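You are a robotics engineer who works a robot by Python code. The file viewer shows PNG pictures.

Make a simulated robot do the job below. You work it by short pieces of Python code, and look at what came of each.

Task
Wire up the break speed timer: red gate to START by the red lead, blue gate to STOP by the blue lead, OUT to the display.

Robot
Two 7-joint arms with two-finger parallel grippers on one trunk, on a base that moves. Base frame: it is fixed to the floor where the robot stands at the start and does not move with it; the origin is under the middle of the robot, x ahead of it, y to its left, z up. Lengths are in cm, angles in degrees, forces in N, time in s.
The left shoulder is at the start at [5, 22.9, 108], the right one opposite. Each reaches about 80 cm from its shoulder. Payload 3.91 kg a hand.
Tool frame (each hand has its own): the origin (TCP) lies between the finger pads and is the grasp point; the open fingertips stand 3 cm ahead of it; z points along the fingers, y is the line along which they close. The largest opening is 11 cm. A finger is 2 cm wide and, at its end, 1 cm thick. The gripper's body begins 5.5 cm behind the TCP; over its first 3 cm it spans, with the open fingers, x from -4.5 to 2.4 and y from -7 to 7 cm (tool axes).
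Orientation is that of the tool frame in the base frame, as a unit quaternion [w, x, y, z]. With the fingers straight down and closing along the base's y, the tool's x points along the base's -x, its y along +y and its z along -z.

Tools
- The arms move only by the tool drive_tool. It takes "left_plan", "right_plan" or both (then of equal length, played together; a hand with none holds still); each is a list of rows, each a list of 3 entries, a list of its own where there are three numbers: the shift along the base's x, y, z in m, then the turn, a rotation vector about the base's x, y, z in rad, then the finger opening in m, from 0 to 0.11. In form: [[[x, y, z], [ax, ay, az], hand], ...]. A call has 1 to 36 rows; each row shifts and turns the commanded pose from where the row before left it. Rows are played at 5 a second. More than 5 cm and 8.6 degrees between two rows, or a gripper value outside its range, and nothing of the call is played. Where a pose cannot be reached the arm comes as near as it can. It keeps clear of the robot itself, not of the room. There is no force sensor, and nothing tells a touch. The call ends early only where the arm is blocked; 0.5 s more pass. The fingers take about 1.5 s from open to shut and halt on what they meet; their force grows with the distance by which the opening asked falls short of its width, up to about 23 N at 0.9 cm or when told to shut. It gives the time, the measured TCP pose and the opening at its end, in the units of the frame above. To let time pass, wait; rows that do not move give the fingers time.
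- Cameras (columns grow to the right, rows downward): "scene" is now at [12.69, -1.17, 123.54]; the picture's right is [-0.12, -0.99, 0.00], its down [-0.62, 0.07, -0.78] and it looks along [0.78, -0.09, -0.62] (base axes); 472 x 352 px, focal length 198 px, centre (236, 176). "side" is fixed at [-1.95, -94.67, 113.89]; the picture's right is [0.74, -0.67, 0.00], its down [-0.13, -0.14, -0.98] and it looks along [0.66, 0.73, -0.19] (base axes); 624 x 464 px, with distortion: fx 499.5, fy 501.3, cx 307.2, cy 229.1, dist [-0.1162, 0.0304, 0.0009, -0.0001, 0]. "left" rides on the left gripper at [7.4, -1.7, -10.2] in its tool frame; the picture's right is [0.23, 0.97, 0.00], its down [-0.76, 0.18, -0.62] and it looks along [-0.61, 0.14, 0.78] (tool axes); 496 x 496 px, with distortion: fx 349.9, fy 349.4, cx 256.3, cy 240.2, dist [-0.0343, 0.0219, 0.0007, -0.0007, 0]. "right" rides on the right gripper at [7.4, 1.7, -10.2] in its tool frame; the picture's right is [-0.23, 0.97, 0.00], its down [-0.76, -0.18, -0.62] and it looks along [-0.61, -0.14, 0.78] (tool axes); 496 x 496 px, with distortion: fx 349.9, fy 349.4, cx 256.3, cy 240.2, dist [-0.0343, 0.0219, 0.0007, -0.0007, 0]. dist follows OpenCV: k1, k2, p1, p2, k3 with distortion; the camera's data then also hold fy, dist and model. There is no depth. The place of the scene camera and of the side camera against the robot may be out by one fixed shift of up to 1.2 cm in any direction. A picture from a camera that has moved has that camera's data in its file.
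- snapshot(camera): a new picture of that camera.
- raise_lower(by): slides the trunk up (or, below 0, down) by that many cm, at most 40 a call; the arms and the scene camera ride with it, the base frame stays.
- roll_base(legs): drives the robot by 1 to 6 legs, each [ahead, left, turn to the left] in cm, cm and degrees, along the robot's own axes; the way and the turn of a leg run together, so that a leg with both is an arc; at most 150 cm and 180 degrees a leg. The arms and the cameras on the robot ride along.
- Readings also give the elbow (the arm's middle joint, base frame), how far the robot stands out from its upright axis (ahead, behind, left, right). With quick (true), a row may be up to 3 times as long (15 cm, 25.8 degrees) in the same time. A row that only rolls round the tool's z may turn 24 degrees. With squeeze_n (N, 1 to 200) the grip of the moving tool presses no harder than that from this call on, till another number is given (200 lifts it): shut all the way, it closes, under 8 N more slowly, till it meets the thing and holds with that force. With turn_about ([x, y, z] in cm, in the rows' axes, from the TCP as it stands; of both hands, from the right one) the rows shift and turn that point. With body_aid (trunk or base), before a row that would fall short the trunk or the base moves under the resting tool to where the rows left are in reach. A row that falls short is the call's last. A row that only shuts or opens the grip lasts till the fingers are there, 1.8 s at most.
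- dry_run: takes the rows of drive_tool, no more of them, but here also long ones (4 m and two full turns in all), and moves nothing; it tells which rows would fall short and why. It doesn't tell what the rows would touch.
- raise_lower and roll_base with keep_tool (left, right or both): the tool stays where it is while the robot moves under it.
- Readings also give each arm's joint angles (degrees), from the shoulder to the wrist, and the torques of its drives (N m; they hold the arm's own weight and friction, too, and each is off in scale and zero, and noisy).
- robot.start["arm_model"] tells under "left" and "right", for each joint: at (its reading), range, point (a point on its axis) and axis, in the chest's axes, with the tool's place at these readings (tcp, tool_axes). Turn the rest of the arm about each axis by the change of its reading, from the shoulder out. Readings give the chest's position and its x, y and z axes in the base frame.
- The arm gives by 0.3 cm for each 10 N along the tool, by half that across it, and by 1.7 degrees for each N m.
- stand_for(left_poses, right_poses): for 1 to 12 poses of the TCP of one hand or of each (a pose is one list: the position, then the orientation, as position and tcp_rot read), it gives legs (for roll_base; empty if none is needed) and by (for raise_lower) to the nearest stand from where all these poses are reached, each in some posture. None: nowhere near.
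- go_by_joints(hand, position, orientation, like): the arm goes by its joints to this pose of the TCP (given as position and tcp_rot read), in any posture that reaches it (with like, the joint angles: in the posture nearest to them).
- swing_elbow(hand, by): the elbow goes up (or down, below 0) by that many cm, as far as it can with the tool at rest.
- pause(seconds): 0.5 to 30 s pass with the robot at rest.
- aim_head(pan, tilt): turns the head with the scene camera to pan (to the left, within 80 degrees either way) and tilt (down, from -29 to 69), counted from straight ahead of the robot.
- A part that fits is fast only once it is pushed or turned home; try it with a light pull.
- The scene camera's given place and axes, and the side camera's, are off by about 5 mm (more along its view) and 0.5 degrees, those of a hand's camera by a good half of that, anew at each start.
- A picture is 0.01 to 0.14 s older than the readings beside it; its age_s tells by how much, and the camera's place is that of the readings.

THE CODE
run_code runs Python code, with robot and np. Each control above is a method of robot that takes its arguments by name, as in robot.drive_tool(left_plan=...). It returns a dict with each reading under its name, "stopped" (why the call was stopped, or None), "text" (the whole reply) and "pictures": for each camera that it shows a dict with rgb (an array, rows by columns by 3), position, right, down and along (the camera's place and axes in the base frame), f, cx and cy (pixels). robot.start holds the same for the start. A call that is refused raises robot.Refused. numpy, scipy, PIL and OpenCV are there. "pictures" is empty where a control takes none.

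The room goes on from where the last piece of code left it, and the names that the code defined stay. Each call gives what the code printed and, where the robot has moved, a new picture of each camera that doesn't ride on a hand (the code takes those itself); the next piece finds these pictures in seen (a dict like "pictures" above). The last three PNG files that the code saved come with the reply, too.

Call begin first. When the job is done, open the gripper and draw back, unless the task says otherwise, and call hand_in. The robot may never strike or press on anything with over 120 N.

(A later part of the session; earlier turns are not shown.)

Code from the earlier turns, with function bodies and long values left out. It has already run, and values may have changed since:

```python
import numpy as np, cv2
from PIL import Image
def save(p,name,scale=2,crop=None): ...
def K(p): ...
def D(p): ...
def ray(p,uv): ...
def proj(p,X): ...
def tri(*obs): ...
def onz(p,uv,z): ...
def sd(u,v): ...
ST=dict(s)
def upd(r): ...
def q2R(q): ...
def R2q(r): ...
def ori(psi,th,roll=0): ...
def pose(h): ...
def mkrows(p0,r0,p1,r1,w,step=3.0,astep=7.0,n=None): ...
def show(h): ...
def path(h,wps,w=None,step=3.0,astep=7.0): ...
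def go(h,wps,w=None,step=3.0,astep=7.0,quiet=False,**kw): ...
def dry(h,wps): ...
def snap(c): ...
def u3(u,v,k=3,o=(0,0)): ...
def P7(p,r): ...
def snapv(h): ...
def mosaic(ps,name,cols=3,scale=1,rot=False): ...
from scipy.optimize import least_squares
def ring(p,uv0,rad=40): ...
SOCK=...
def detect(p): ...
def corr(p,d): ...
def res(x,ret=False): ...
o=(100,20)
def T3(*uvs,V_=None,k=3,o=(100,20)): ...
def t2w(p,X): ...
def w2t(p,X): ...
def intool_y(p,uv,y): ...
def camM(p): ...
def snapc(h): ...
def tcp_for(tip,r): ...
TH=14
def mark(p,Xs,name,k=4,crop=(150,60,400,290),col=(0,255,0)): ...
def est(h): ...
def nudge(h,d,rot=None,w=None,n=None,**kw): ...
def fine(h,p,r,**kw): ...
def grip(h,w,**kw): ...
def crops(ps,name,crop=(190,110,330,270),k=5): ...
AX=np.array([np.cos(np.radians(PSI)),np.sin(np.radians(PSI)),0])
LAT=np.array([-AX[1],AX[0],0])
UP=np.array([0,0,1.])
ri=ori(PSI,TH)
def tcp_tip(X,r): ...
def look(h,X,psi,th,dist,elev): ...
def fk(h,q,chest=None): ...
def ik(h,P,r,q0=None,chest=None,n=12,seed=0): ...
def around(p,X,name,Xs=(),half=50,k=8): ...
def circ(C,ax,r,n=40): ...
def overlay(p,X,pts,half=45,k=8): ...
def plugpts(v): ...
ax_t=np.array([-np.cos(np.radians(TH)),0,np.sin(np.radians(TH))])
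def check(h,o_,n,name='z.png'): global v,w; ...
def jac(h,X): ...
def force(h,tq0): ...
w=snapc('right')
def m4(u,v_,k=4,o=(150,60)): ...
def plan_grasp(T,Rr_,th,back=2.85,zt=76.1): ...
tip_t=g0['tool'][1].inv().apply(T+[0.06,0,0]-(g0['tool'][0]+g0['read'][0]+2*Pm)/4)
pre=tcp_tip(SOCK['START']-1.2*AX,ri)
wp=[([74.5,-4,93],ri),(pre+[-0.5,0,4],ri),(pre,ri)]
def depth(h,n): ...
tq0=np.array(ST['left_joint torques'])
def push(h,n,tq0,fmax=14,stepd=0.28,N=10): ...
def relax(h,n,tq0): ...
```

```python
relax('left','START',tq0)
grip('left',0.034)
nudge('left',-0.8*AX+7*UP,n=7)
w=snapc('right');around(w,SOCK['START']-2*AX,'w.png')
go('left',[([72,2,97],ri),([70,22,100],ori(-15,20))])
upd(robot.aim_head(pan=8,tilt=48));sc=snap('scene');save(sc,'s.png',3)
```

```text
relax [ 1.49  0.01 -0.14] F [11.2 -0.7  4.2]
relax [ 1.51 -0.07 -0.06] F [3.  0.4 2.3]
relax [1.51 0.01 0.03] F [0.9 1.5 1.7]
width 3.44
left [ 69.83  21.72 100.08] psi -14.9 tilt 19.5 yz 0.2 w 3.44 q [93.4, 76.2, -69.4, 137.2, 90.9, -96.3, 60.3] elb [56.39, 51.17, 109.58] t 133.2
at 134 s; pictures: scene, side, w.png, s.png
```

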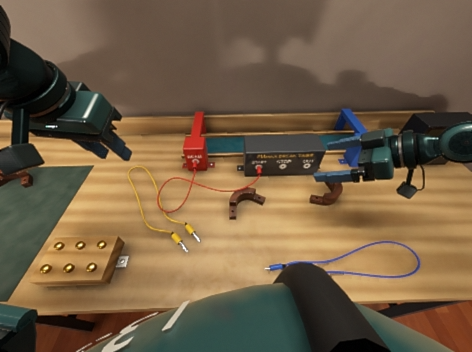

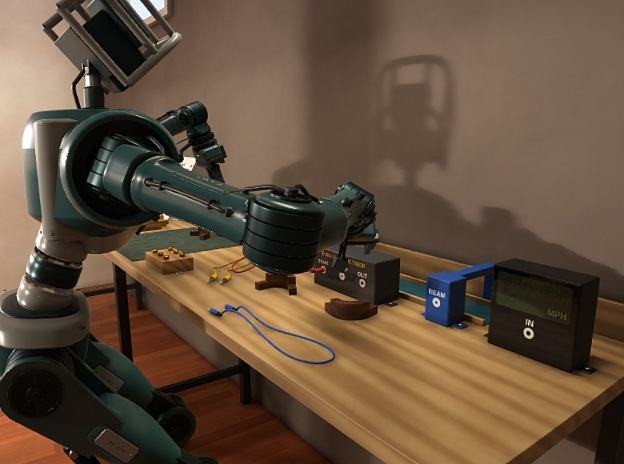

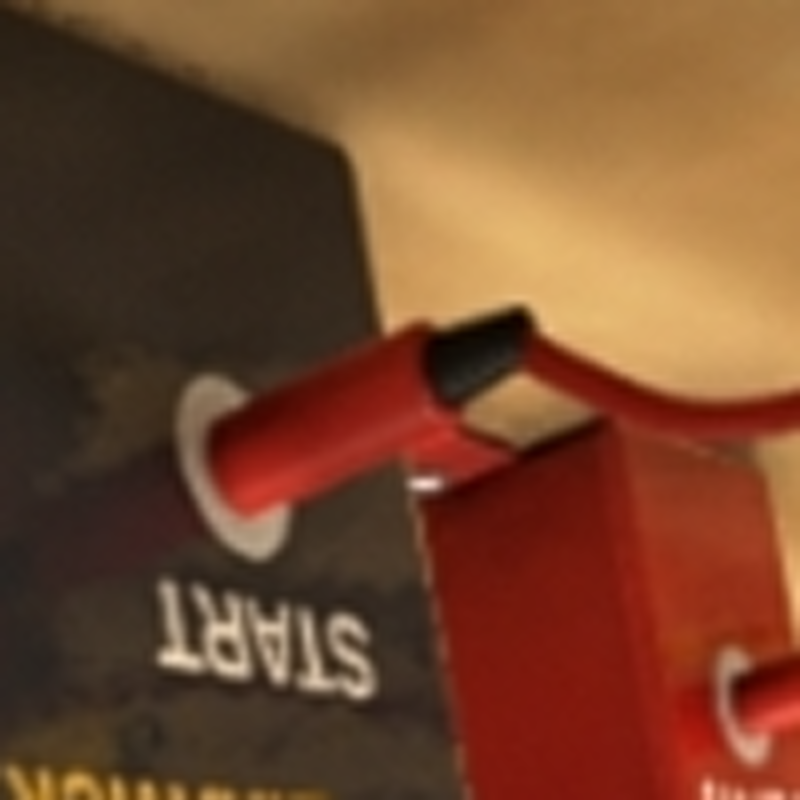

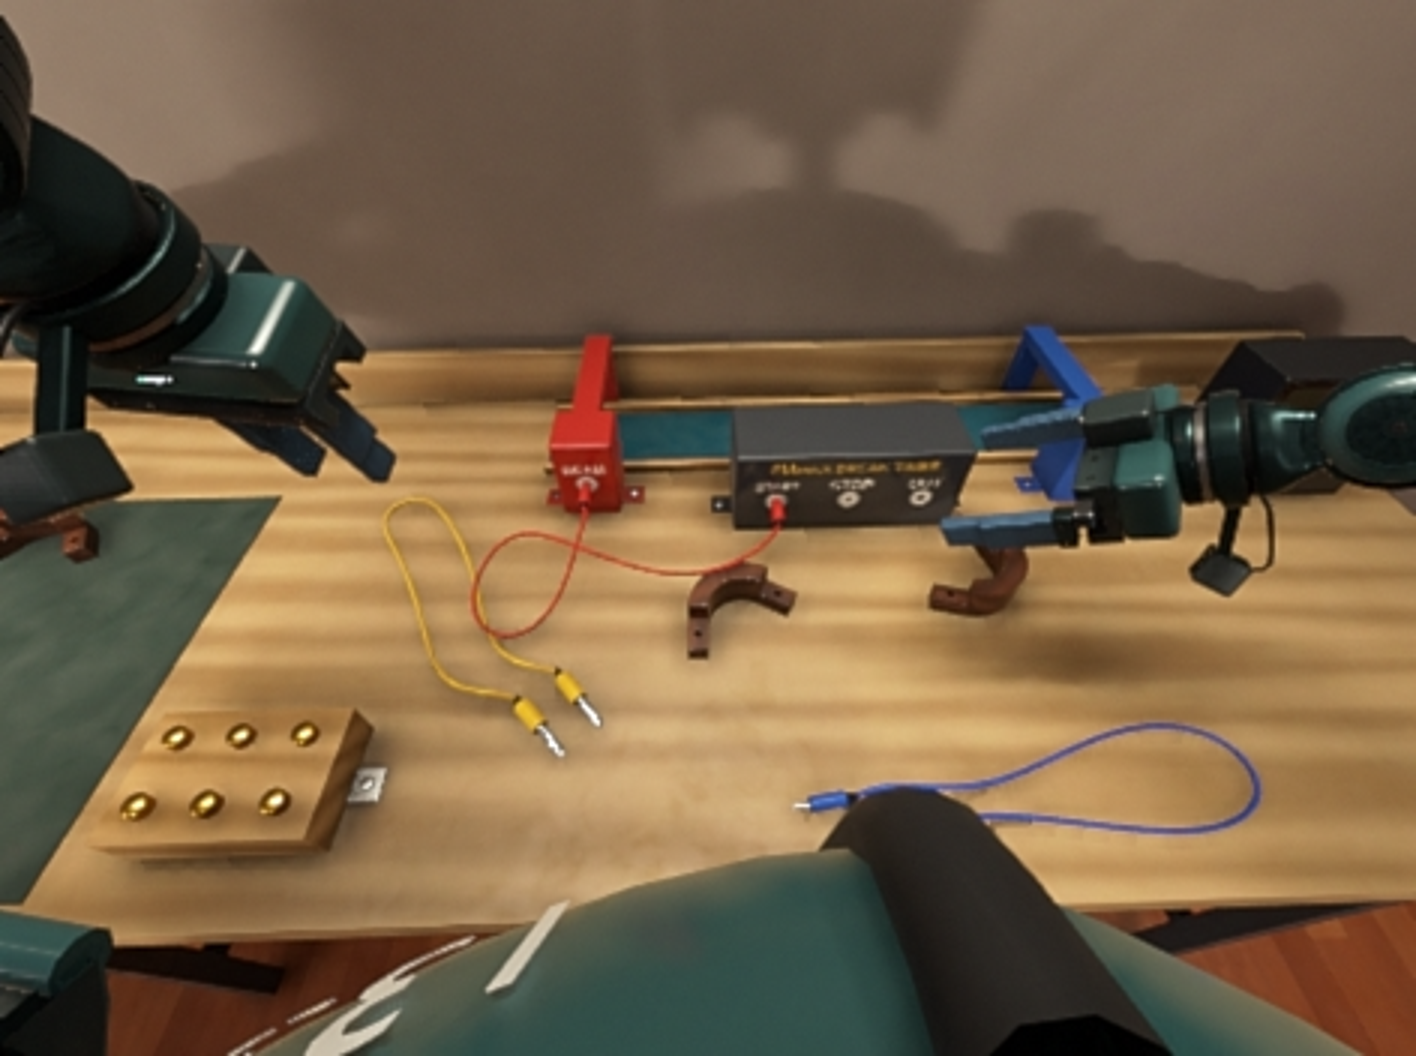

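```python
def base_to(x,y,hd,**kw):
    X,Y,H=ST['robot x, y, heading'];d=np.array([x-X,y-Y]);c,s_=np.cos(np.radians(H)),np.sin(np.radians(H))
    legs=[[float(d@[c,s_]),float(d@[-s_,c]),0.]]
    if abs(hd-H)>1: legs.append([0.,0.,float(hd-H)])
    r=upd(robot.roll_base(legs=legs,**kw));print(r['robot x, y, heading'],r['chest position'])
go('right',[([70,-23,100],ori(45,35))])
go('left',[([78,24,100],ori(-30,30))])
base_to(20,-10,-6)
show('right');show('left')
upd(robot.aim_head(pan=0,tilt=48))
L=[([54,-14,95],ori(70,20)),([52,-12,85],ori(84,20)),([53.5,-11,84],ori(115,22)),([50,-12,84],ori(50,22))]
dry('right',L+[([50,-9,79.4],ori(86,14))])
```

```text
right [ 69.87 -23.06 100.28] psi 44.4 tilt 34.9 yz -0.5 w 10.98 q [87.1, 57.0, -71.5, 113.5, 96.3, -70.6, -2.8] elb [39.33, -48.39, 107.84] t 135.7
left [78.12 24.06 99.78] psi -30.1 tilt 30.2 yz 0.1 w 3.44 q [87.1, 82.5, -69.7, 125.5, 85.5, -77.8, 28.8] elb [53.61, 52.77, 108.43] t 136.9
[20.34, -10.08, -6.3] [20.4, -10.04, 108.14]
right [ 64.95 -30.6  100.15] psi 53.3 tilt 34.7 yz -0.4 w 10.98 q [87.1, 57.1, -71.5, 113.5, 96.3, -70.6, -2.9] elb [38.46, -60.17, 107.68] t 139.7
left [66.   17.19 99.79] psi -21.2 tilt 30.3 yz 0.1 w 3.44 q [87.1, 82.5, -69.7, 125.6, 85.4, -77.8, 29.0] elb [37.27, 41.92, 108.54] t 139.7
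every row is in reach
at 141 s; pictures: scene, side
```

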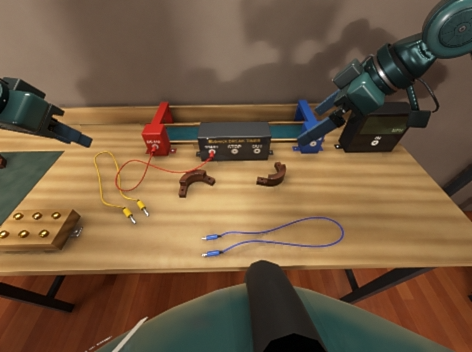

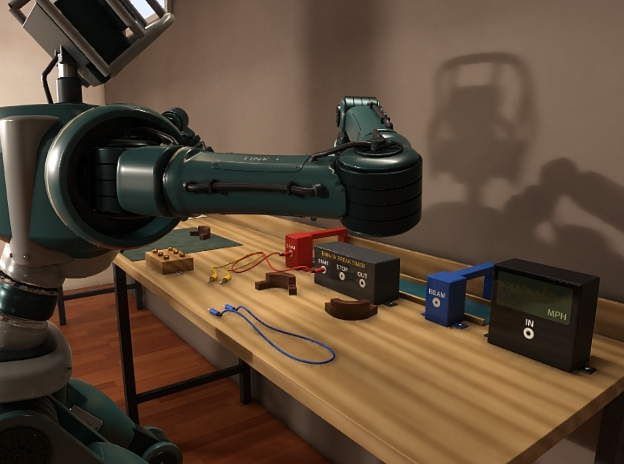

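```python
go('right',[L[0]],w=0.06)
V=[]
for p,o_ in L[1:]:
    go('right',[(p,o_)]);V.append(snapc('right'))
for i,v in enumerate(V): save(v,f'v{i}.png',3,(100,20,420,300))
```

```text
right [ 53.81 -13.93  95.2 ] psi 69.6 tilt 20.1 yz -0.1 w 5.98 q [91.1, 29.4, -80.3, 124.6, 89.7, -78.9, 19.9] elb [49.17, -50.13, 108.58] t 142.6
right [ 52.12 -12.04  84.85] psi 84.3 tilt 19.9 yz -0.2 w 5.98 q [80.0, 26.5, -90.9, 122.9, 77.3, -70.5, 6.2] elb [49.45, -48.13, 102.98] t 143.8
right [ 53.62 -10.98  84.14] psi 115.1 tilt 22.0 yz 0.2 w 5.98 q [78.4, 23.2, -89.5, 111.0, 91.5, -72.0, -35.8] elb [50.43, -46.96, 102.13] t 145.2
right [ 49.9  -11.97  84.03] psi 49.7 tilt 22.1 yz 0.2 w 5.98 q [75.1, 24.1, -91.9, 132.4, 57.1, -79.6, 53.3] elb [49.3, -47.39, 100.37] t 147.8
at 148 s; pictures: scene, side, v0.png, v1.png, v2.png
```

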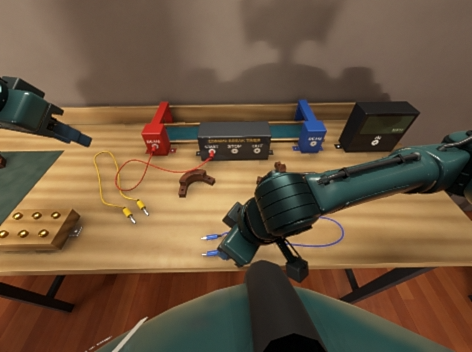

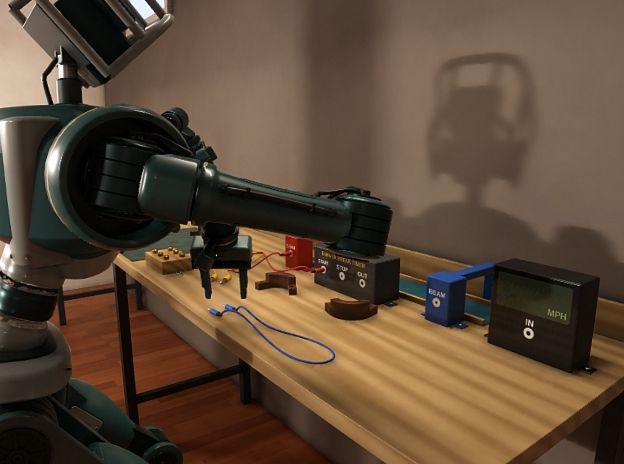

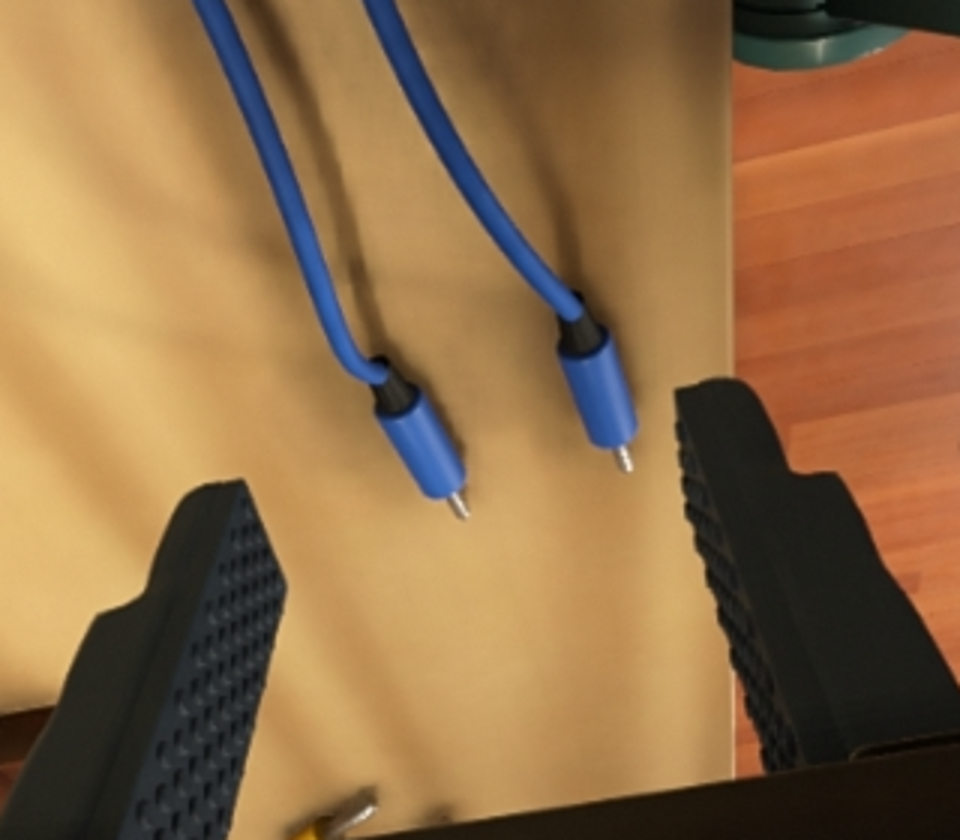

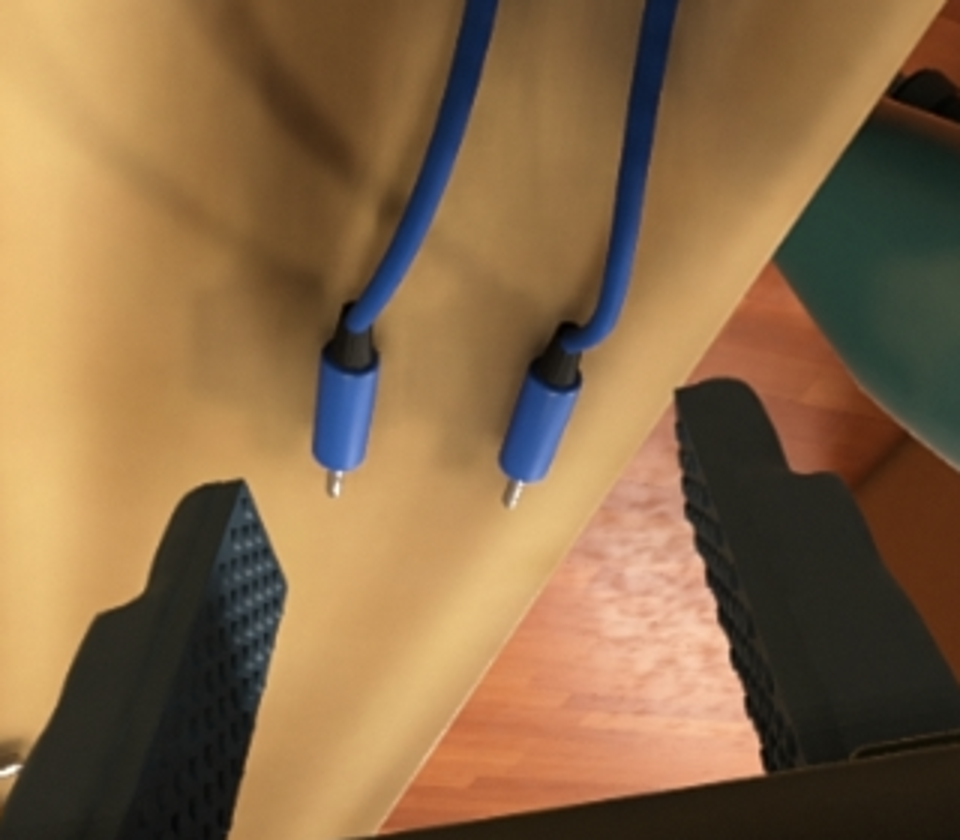

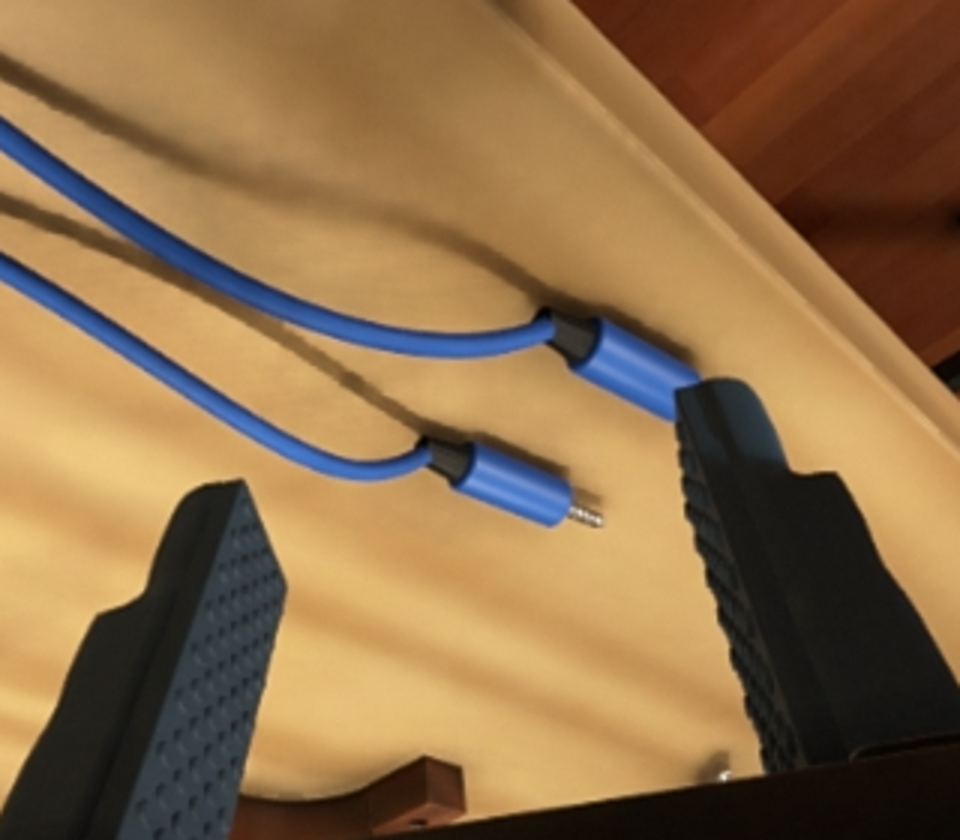

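```python
b2T=T3((464,515),(333,492),(600,521));b2R=T3((398,403),(350,358),(464,464));print(b2T,b2R)
b1T=T3((627,467),(511,503),None);b1R=T3((584,343),(556,376),(586,346));print(b1T,b1R)
print(intool_y(V[0],u3(243,480,3,o),-3.0),intool_y(V[0],u3(287,588,3,o),-3.0))
for X in [(1,-3,3),(-1,-3,3),(1,3,3)]:
    print(X,((proj(V[0],t2w(V[0],X))-o+.5)*3-.5).round())
T=b2T[0].copy();Rr_=b2R[0].copy();T[2]=Rr_[2]=76.68
G,rg=plan_grasp(T,Rr_,TH)
go('right',[(G+[0,0,3],rg)],w=0.032,step=2)
v=snapc('right');mark(v,[T,Rr_],'v.png')
```

```text
(array([54.14, -3.91, 76.3 ]), [0.07, 0.03, 0.04]) (array([54.27, -7.74, 76.24]), [0.07, 0.02, 0.05])
(array([50.24, -4.21, 76.47]), [0.03, 0.03]) (array([50.33, -7.92, 76.34]), [0.05, 0.03, 0.02])
[ 1.22 -3.    2.34] [-0.63 -3.    2.33]
(1, -3, 3) [256. 471.]
(-1, -3, 3) [301. 583.]
(1, 3, 3) [672. 384.]
psi 91.94401902493624 fingertip [54.24 -6.76 76.44]
right [54.24 -7.7  82.27] psi 92.3 tilt 14.0 yz -0.2 w 3.15 q [79.3, 13.9, -93.2, 109.1, 78.8, -73.9, -3.1] elb [52.17, -42.48, 102.11] t 149.7
at 150 s; pictures: scene, side, v.png
```

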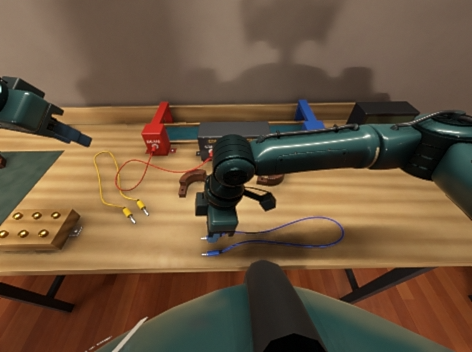

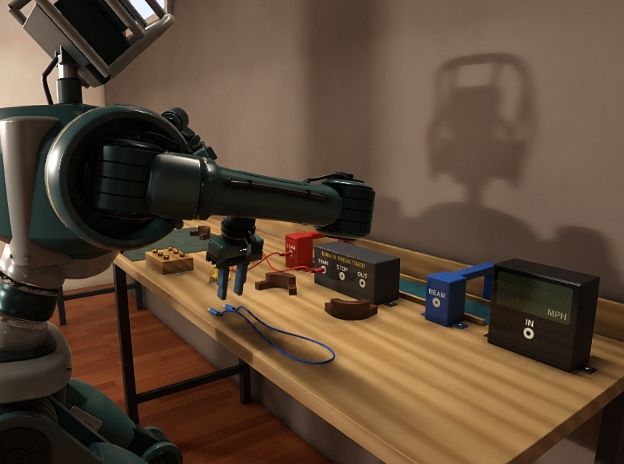

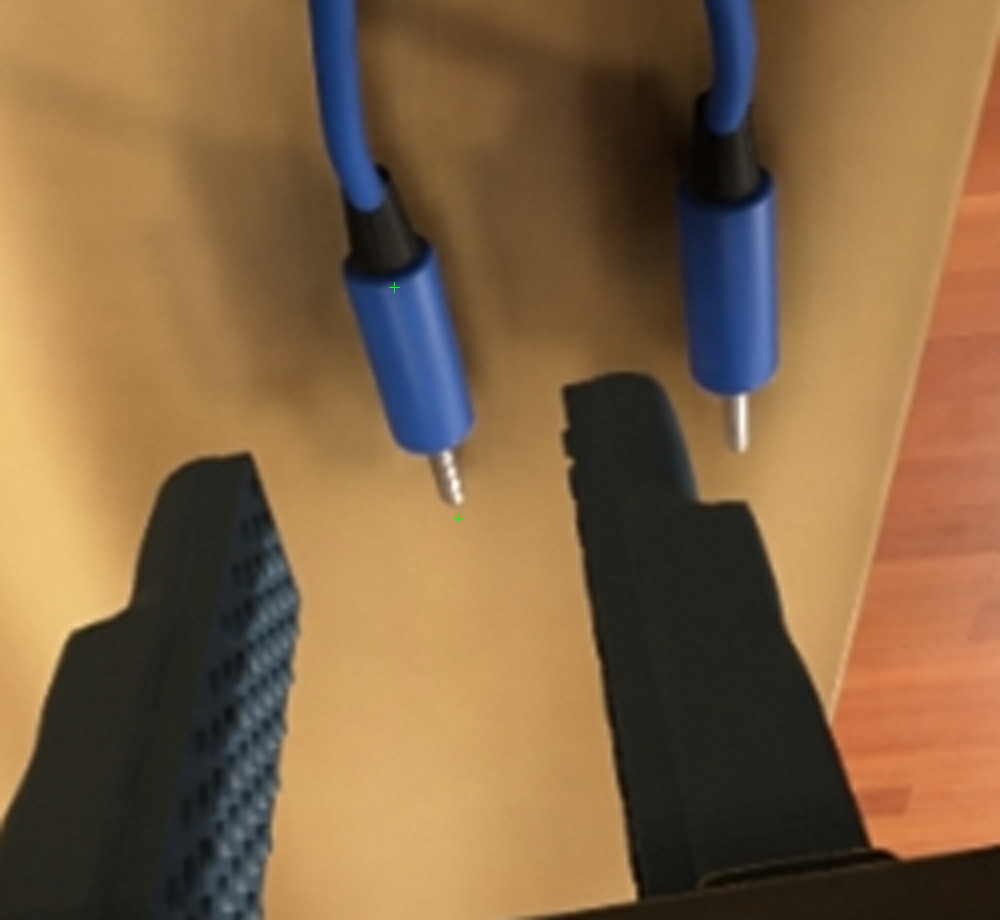

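```python
V.append(v)
ob_T=[(V[0],u3(464,515,3,o)),(V[1],u3(333,492,3,o)),(V[2],u3(600,521,3,o)),(v,m4(454,499))]
ob_R=[(V[0],u3(398,403,3,o)),(V[1],u3(350,358,3,o)),(V[2],u3(464,464,3,o)),(v,m4(387,257))]
print(tri(*ob_T),tri(*ob_R))
print(tri((V[0],u3(627,467,3,o)),(V[1],u3(511,503,3,o)),(v,m4(738,445))),tri((V[0],u3(584,343,3,o)),(V[1],u3(556,376,3,o)),(V[2],u3(586,346,3,o)),(v,m4(726,186))))
go('right',[(G+[0,0,1.2],rg)],step=1)
v=snapc('right');mark(v,[tri(*ob_T)[0],tri(*ob_R)[0]],'v.png');print(v['tool'][0],v['read'][0],ST['right_joint torques'])
```

```text
(array([54.15, -3.9 , 76.28]), [0.07, 0.04, 0.04, 0.03]) (array([54.28, -7.77, 76.24]), [0.09, 0.03, 0.05, 0.08])
(array([50.25, -4.19, 76.45]), [0.03, 0.04, 0.03]) (array([50.34, -7.95, 76.34]), [0.06, 0.02, 0.03, 0.06])
right [54.34 -7.35 80.65] psi 92.2 tilt 14.1 yz -0.3 w 3.15 q [77.9, 13.4, -95.3, 107.7, 76.9, -71.8, -3.3] elb [51.95, -41.78, 101.69] t 150.4
[54.14932756 -7.44412592 80.54704636] [54.34 -7.35 80.65] [9.6, -0.65, 4.88, 2.18, 0.11, 0.09, 0.12]
at 150 s; pictures: scene, side, v.png
```

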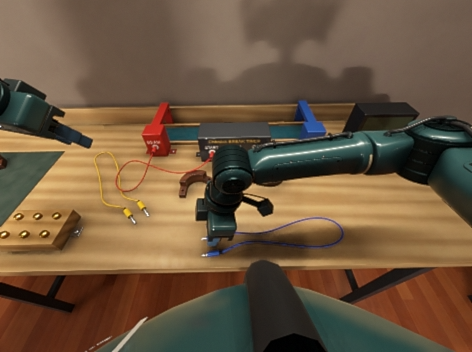

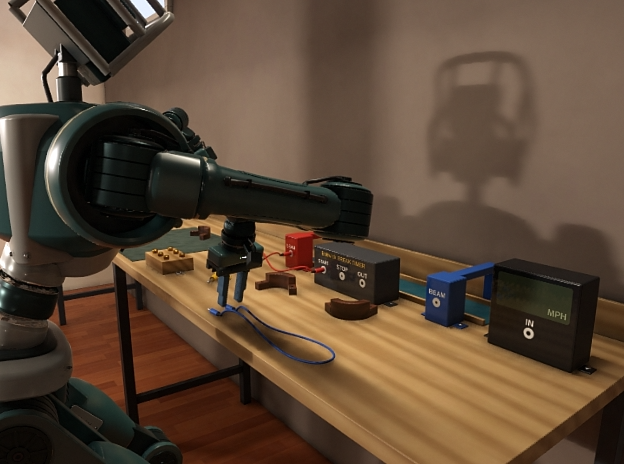

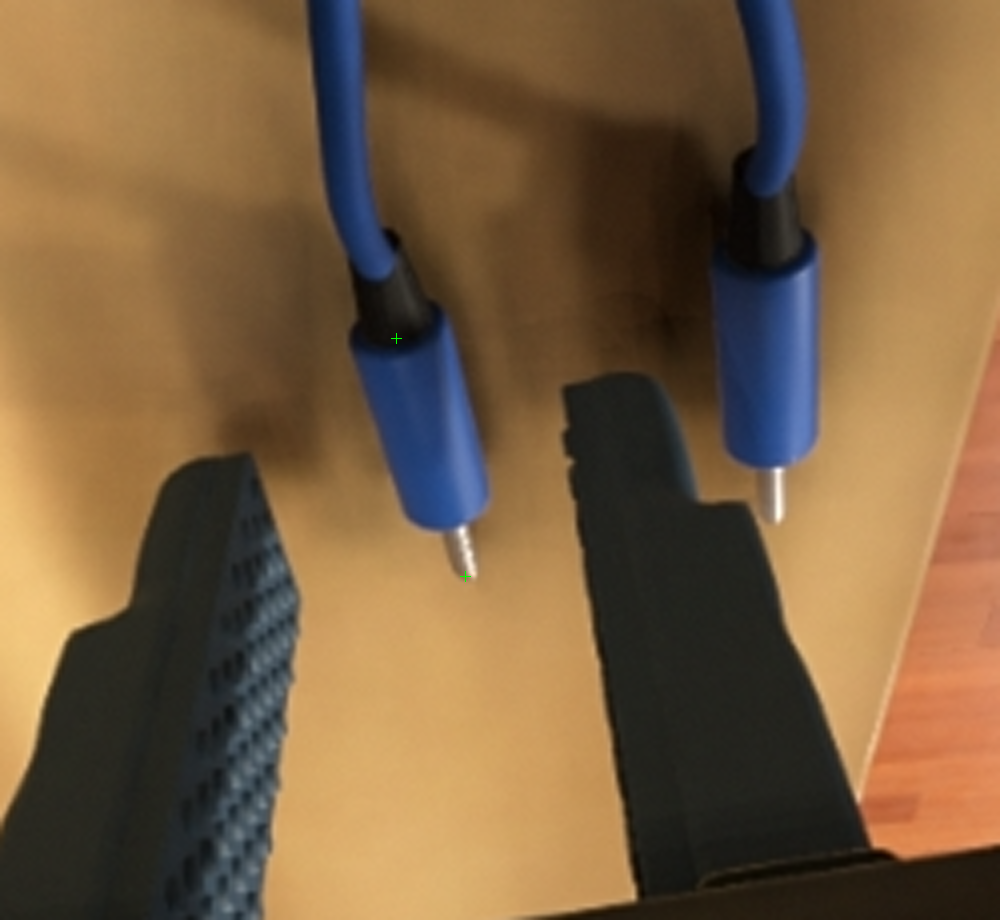

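```python
T=np.array([54.15,-3.92,76.35]);Rr_=np.array([54.28,-7.82,76.35])
G,rg=plan_grasp(T,Rr_,TH,zt=75.8)
fine('right',G+[0,0,0.6],rg)
nudge('right',[0,0,-0.15],n=1);tq0=np.array(ST['right_joint torques'])
for i in range(6):
    nudge('right',[0,0,-0.15],n=1);P,Rt,v=est('right');F=force('right',tq0);print((P-G).round(2),F,ST['right_joint torques'])
    if F[2]<-3: break
mark(v,[T,Rr_],'v.png')
```

```text
psi 91.90915243299642 fingertip [54.24 -6.77 76.14]
at [54.26 -7.56 79.52] err [-0.01 -0.07 -0.13] [-0.3  0.2 -0.4] tq [9.71, -0.19, 4.83, 2.56, 0.13, 0.09, 0.19]
[-0.03  0.04  0.16] [-0.1 -0.8  1.6] [9.62, -0.45, 5.19, 2.59, 0.12, 0.11, 0.15]
[-0.06  0.07  0.1 ] [-0.3  0.1 -0.4] [9.6, -0.7, 4.43, 2.26, 0.16, 0.14, 0.16]
[-0.06  0.06  0.1 ] [ 0.1  1.1 -2.4] [8.74, -0.45, 4.14, 1.87, 0.04, 0.2, 0.12]
[-0.04  0.09  0.01] [-1.3  0.6 -4.9] [7.83, 0.03, 2.56, 2.63, 0.33, -0.11, 0.28]
at 153 s; pictures: scene, side, v.png
```

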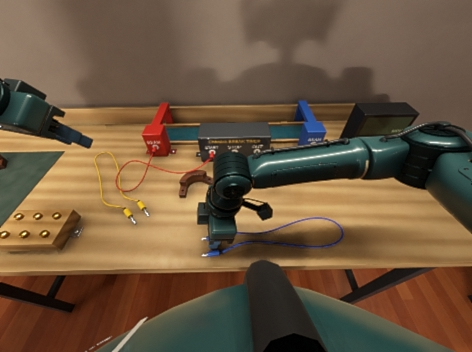

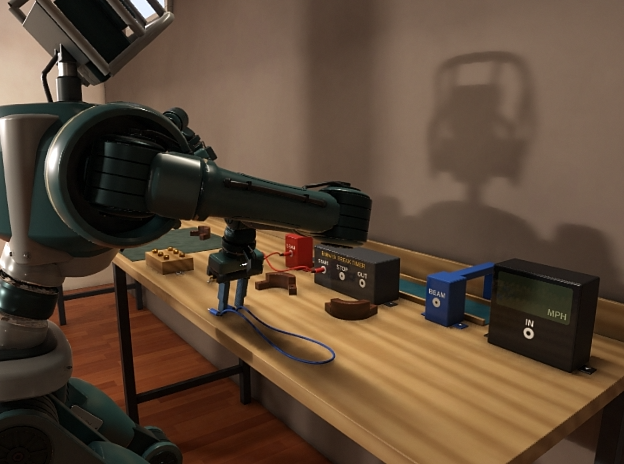

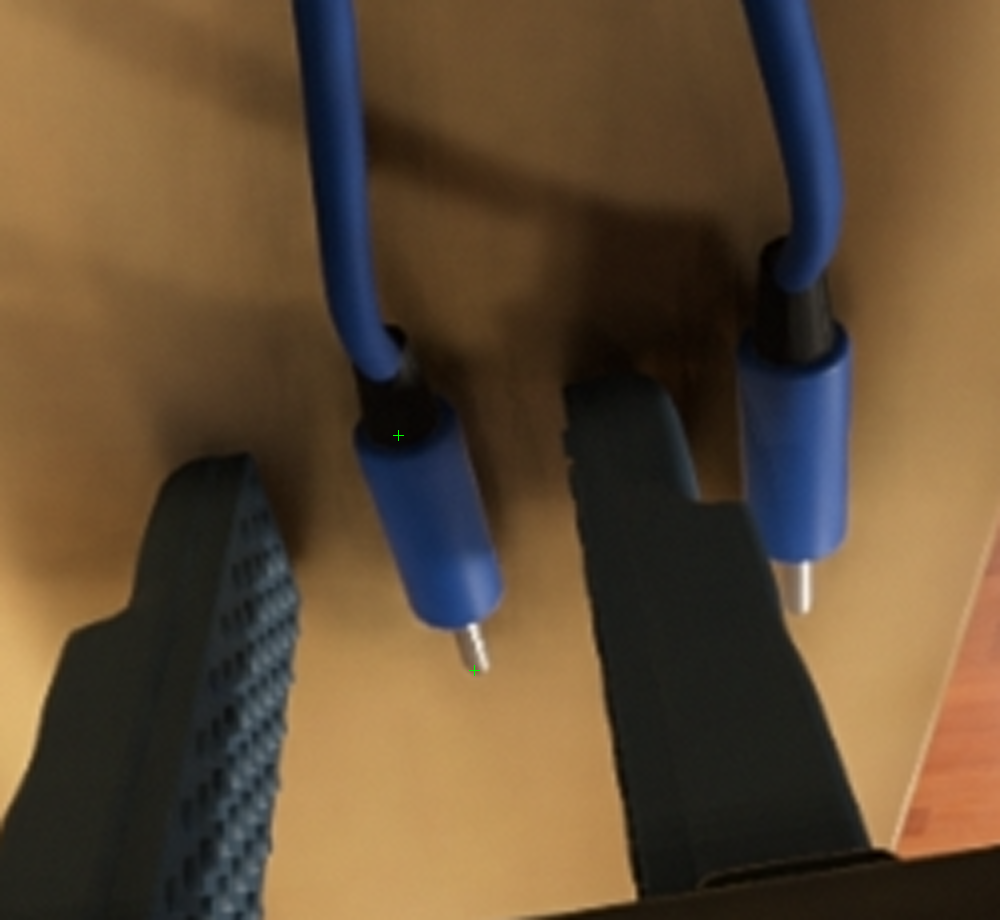

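```python
ZT=76.0
nudge('right',[0,0,0.33],n=1);P,Rt,v=est('right');print((P-G).round(2),force('right',tq0))
Pm=P
grip('right',0.016);grip('right',0.0)
g0=snapc('right');T=onz(v,m4(479,667),76.5);
tip_t=g0['tool'][1].inv().apply(np.array([54.15,-3.98,76.55])-(g0['tool'][0]+g0['read'][0]+2*Pm)/4);print(tip_t);tip_t[1]=-0.03
nudge('right',[0.5,0,4],n=5);g1=snapc('right');show('right')
Image.fromarray(np.hstack([overlay(g,t2w(g,tip_t-2*ax_t),[(plugpts(g),(0,255,255))],half=55,k=6) for g in (g0,g1)])).save('v.png')
```

```text
[-0.03  0.12  0.07] [-0.8 -1.6  1.1]
width 1.55
width 1.0
[-2.68415681 -0.06544719  3.30831165]
right [54.85 -7.47 83.19] psi 91.7 tilt 14.0 yz 0.3 w 1.0 q [80.1, 13.5, -92.4, 107.8, 80.4, -74.8, -3.4] elb [52.31, -41.66, 103.07] t 156.9
at 157 s; pictures: scene, side, v.png
```

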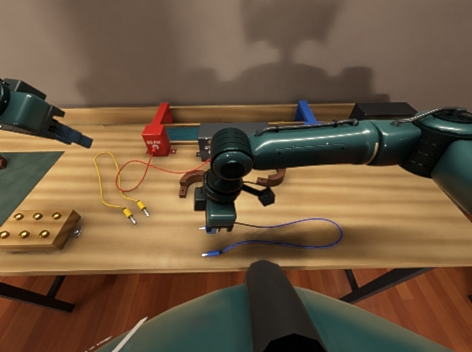

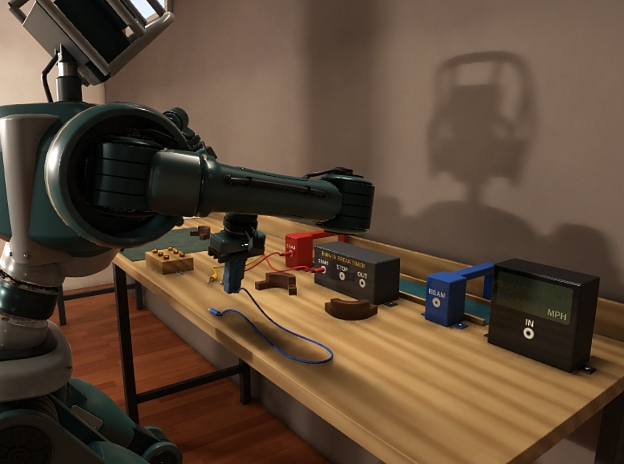

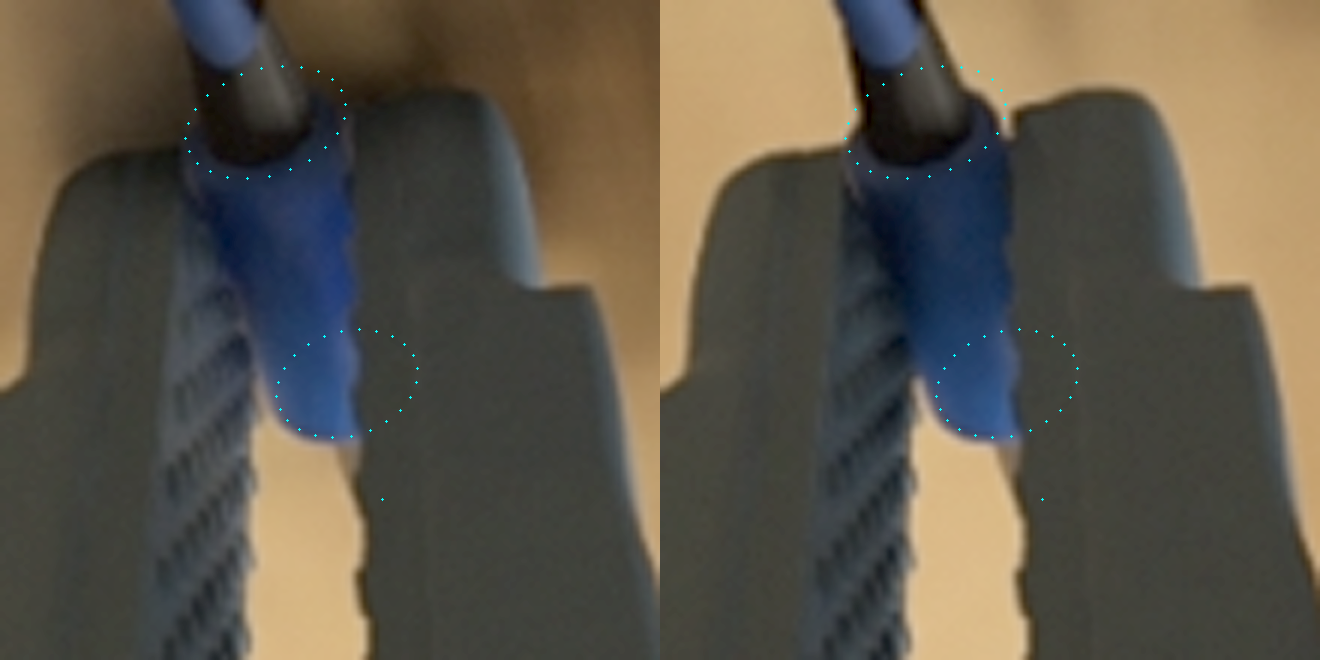

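```python
tip_t[1]=-0.07
pre=tcp_tip(SOCK['BLUE']-1.5*AX,ri)
wp=[([60,-10,90],ori(80,TH)),([69,-20,92],ori(50,TH)),([74,-33,91],ori(15,TH)),(pre+[0,0,4],ri),(pre,ri)]
dry('right',wp);go('right',wp,step=1.5,astep=4)
p,r_=look('left',SOCK['BLUE'],-60,55,32,18);print(p)
wp=[([70,0,98],ori(-45,45)),(p+[0,0,4],r_),(p,r_)]
dry('left',wp)
```

```text
every row is in reach
right [ 75.04 -40.09  83.07] psi -5.8 tilt 13.8 yz 0.0 w 1.0 q [80.8, 41.4, -88.4, 81.9, 74.6, -74.2, 41.8] elb [45.01, -55.11, 104.5] t 164.2
[ 72.90430371 -24.77013772  90.66932275]
every row is in reach
at 164 s; pictures: scene, side
```

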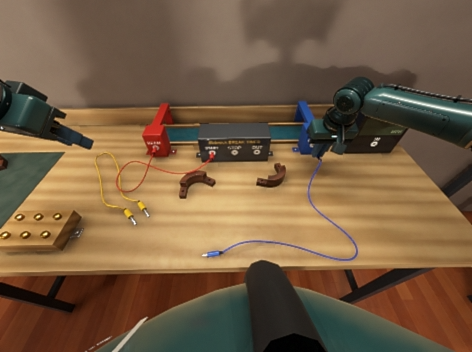

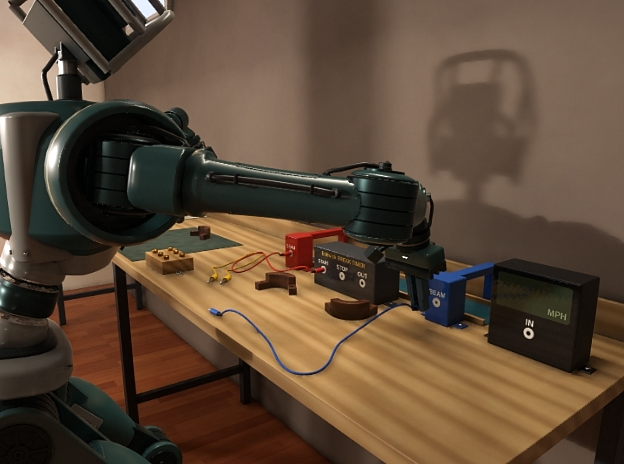

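```python
p,r_=look('left',SOCK['BLUE'],-60,55,33.5,18)
go('left',[([70,0,98],ori(-45,45)),(p+[0,0,4],r_),(p,r_)],w=0.11)
fine('right',tcp_tip(SOCK['BLUE']-0.6*AX,ri),ri)
check('right','left','BLUE');save(w,'w.png')
```

```text
left [ 72.16 -23.64  91.13] psi -60.4 tilt 54.7 yz -0.1 w 10.99 q [70.7, 21.9, -77.5, 97.2, 51.8, -45.5, 25.9] elb [56.9, 18.99, 99.17] t 167.8
at [ 75.97 -40.35  83.38] err [-0.04  0.01  0.18] [ 0.1 -0.1  0.1] tq [11.76, 1.66, 5.32, 1.21, -0.08, 0.18, 0.21]
tip-sock (ax,lat,up) cam [-0.72 -0.06  0.04] read [-0.55  0.1   0.33] axis [0.1 0.1] w 1.0 tq [11.76, 1.66, 5.32, 1.21, -0.08, 0.18, 0.21]
at 169 s; pictures: scene, side, z.png, w.png
```

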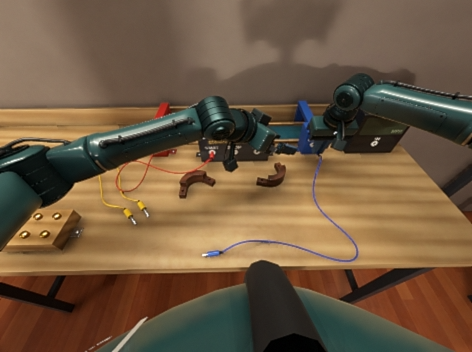

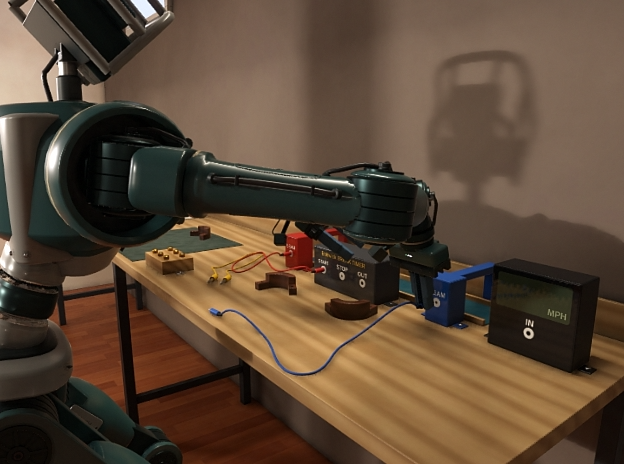

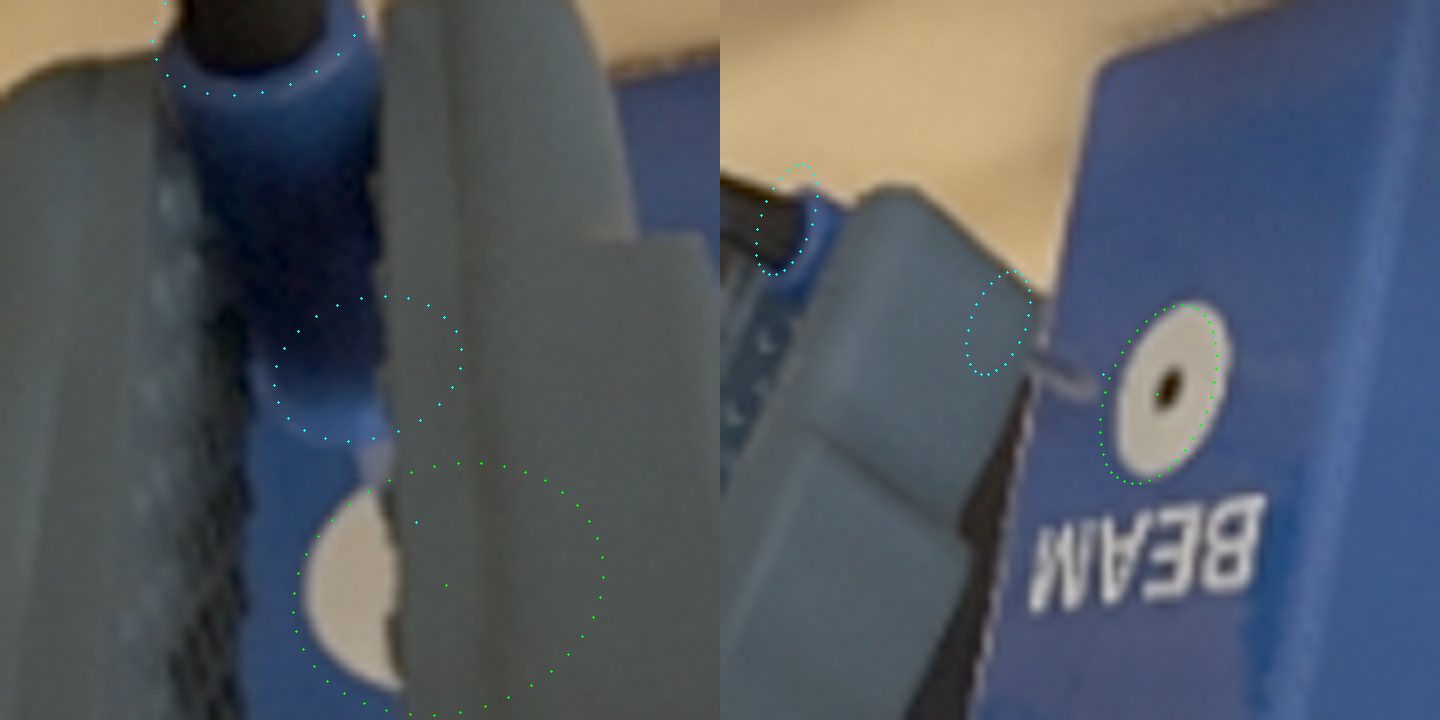

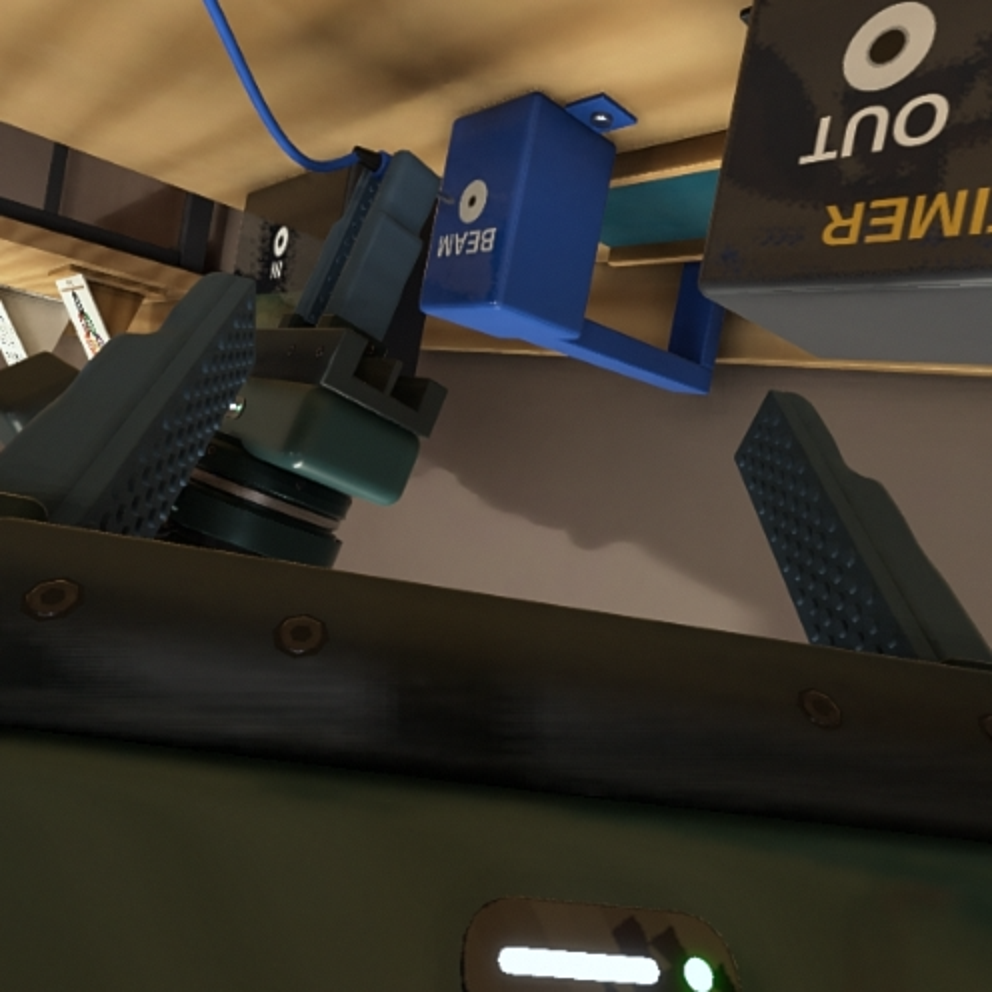

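```python
def cuv(p,uv,second=False):
    x0,y0,k=p['crop'];return np.array([x0+(uv[0]-(720 if second else 0)+.5)/k-.5,y0+(uv[1]+.5)/k-.5])
def onplane(p,uv,S):
    o_,d=ray(p,uv);return o_+d*((S-o_)@AX)/(d@AX)
def solve(n,arc,tipw,holew,rad=0.98,own_hole=None,own_tip=None):
    S=SOCK[n]
    if own_hole is None:
        pts=np.array([onplane(v,cuv(v,a),S) for a in arc])
        c=least_squares(lambda c:np.linalg.norm(pts-(S+c[0]*LAT+c[1]*UP),axis=1)-rad,[0,0]);So=S+c.x[0]*LAT+c.x[1]*UP;print('arc',c.x.round(2),c.fun.round(2))
    else: So=onplane(v,cuv(v,own_hole),S)
    Sw=onplane(w,cuv(w,holew,True),S)
    to=proj(v,t2w(v,tip_t)) if own_tip is None else cuv(v,own_tip);tw=cuv(w,tipw,True)
    B=np.stack([AX,LAT,UP])
    f_=least_squares(lambda d:np.concatenate([proj(v,So+d@B)-to,proj(w,Sw+d@B)-tw]),np.zeros(3))
    print('tip-hole ax,lat,up',f_.x.round(2),'res',f_.fun.round(1));return f_.x
d=solve('BLUE',[(375,487),(330,530),(307,590),(335,655),(398,689)],(1092,389),(1172,390))
```

```text
arc [ 0.1  -0.09] [-0.02 -0.    0.02  0.   -0.02]
tip-hole ax,lat,up [-0.96 -0.13  0.34] res [-0. -0.  0.  0.]
at 169 s; pictures: none, as the robot has not moved
```

```python
nudge('right',0.5*AX+0.12*LAT-0.32*UP,n=2)
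check('right','left','BLUE')
```

```text
tip-sock (ax,lat,up) cam [-0.09 -0.08 -0.24] read [-0.04 -0.03 -0.21] axis [0.1 0.2] w 1.0 tq [11.59, 1.04, 4.56, 0.96, -0.07, 0.12, 0.2]
at 169 s; pictures: scene, side, z.png
```

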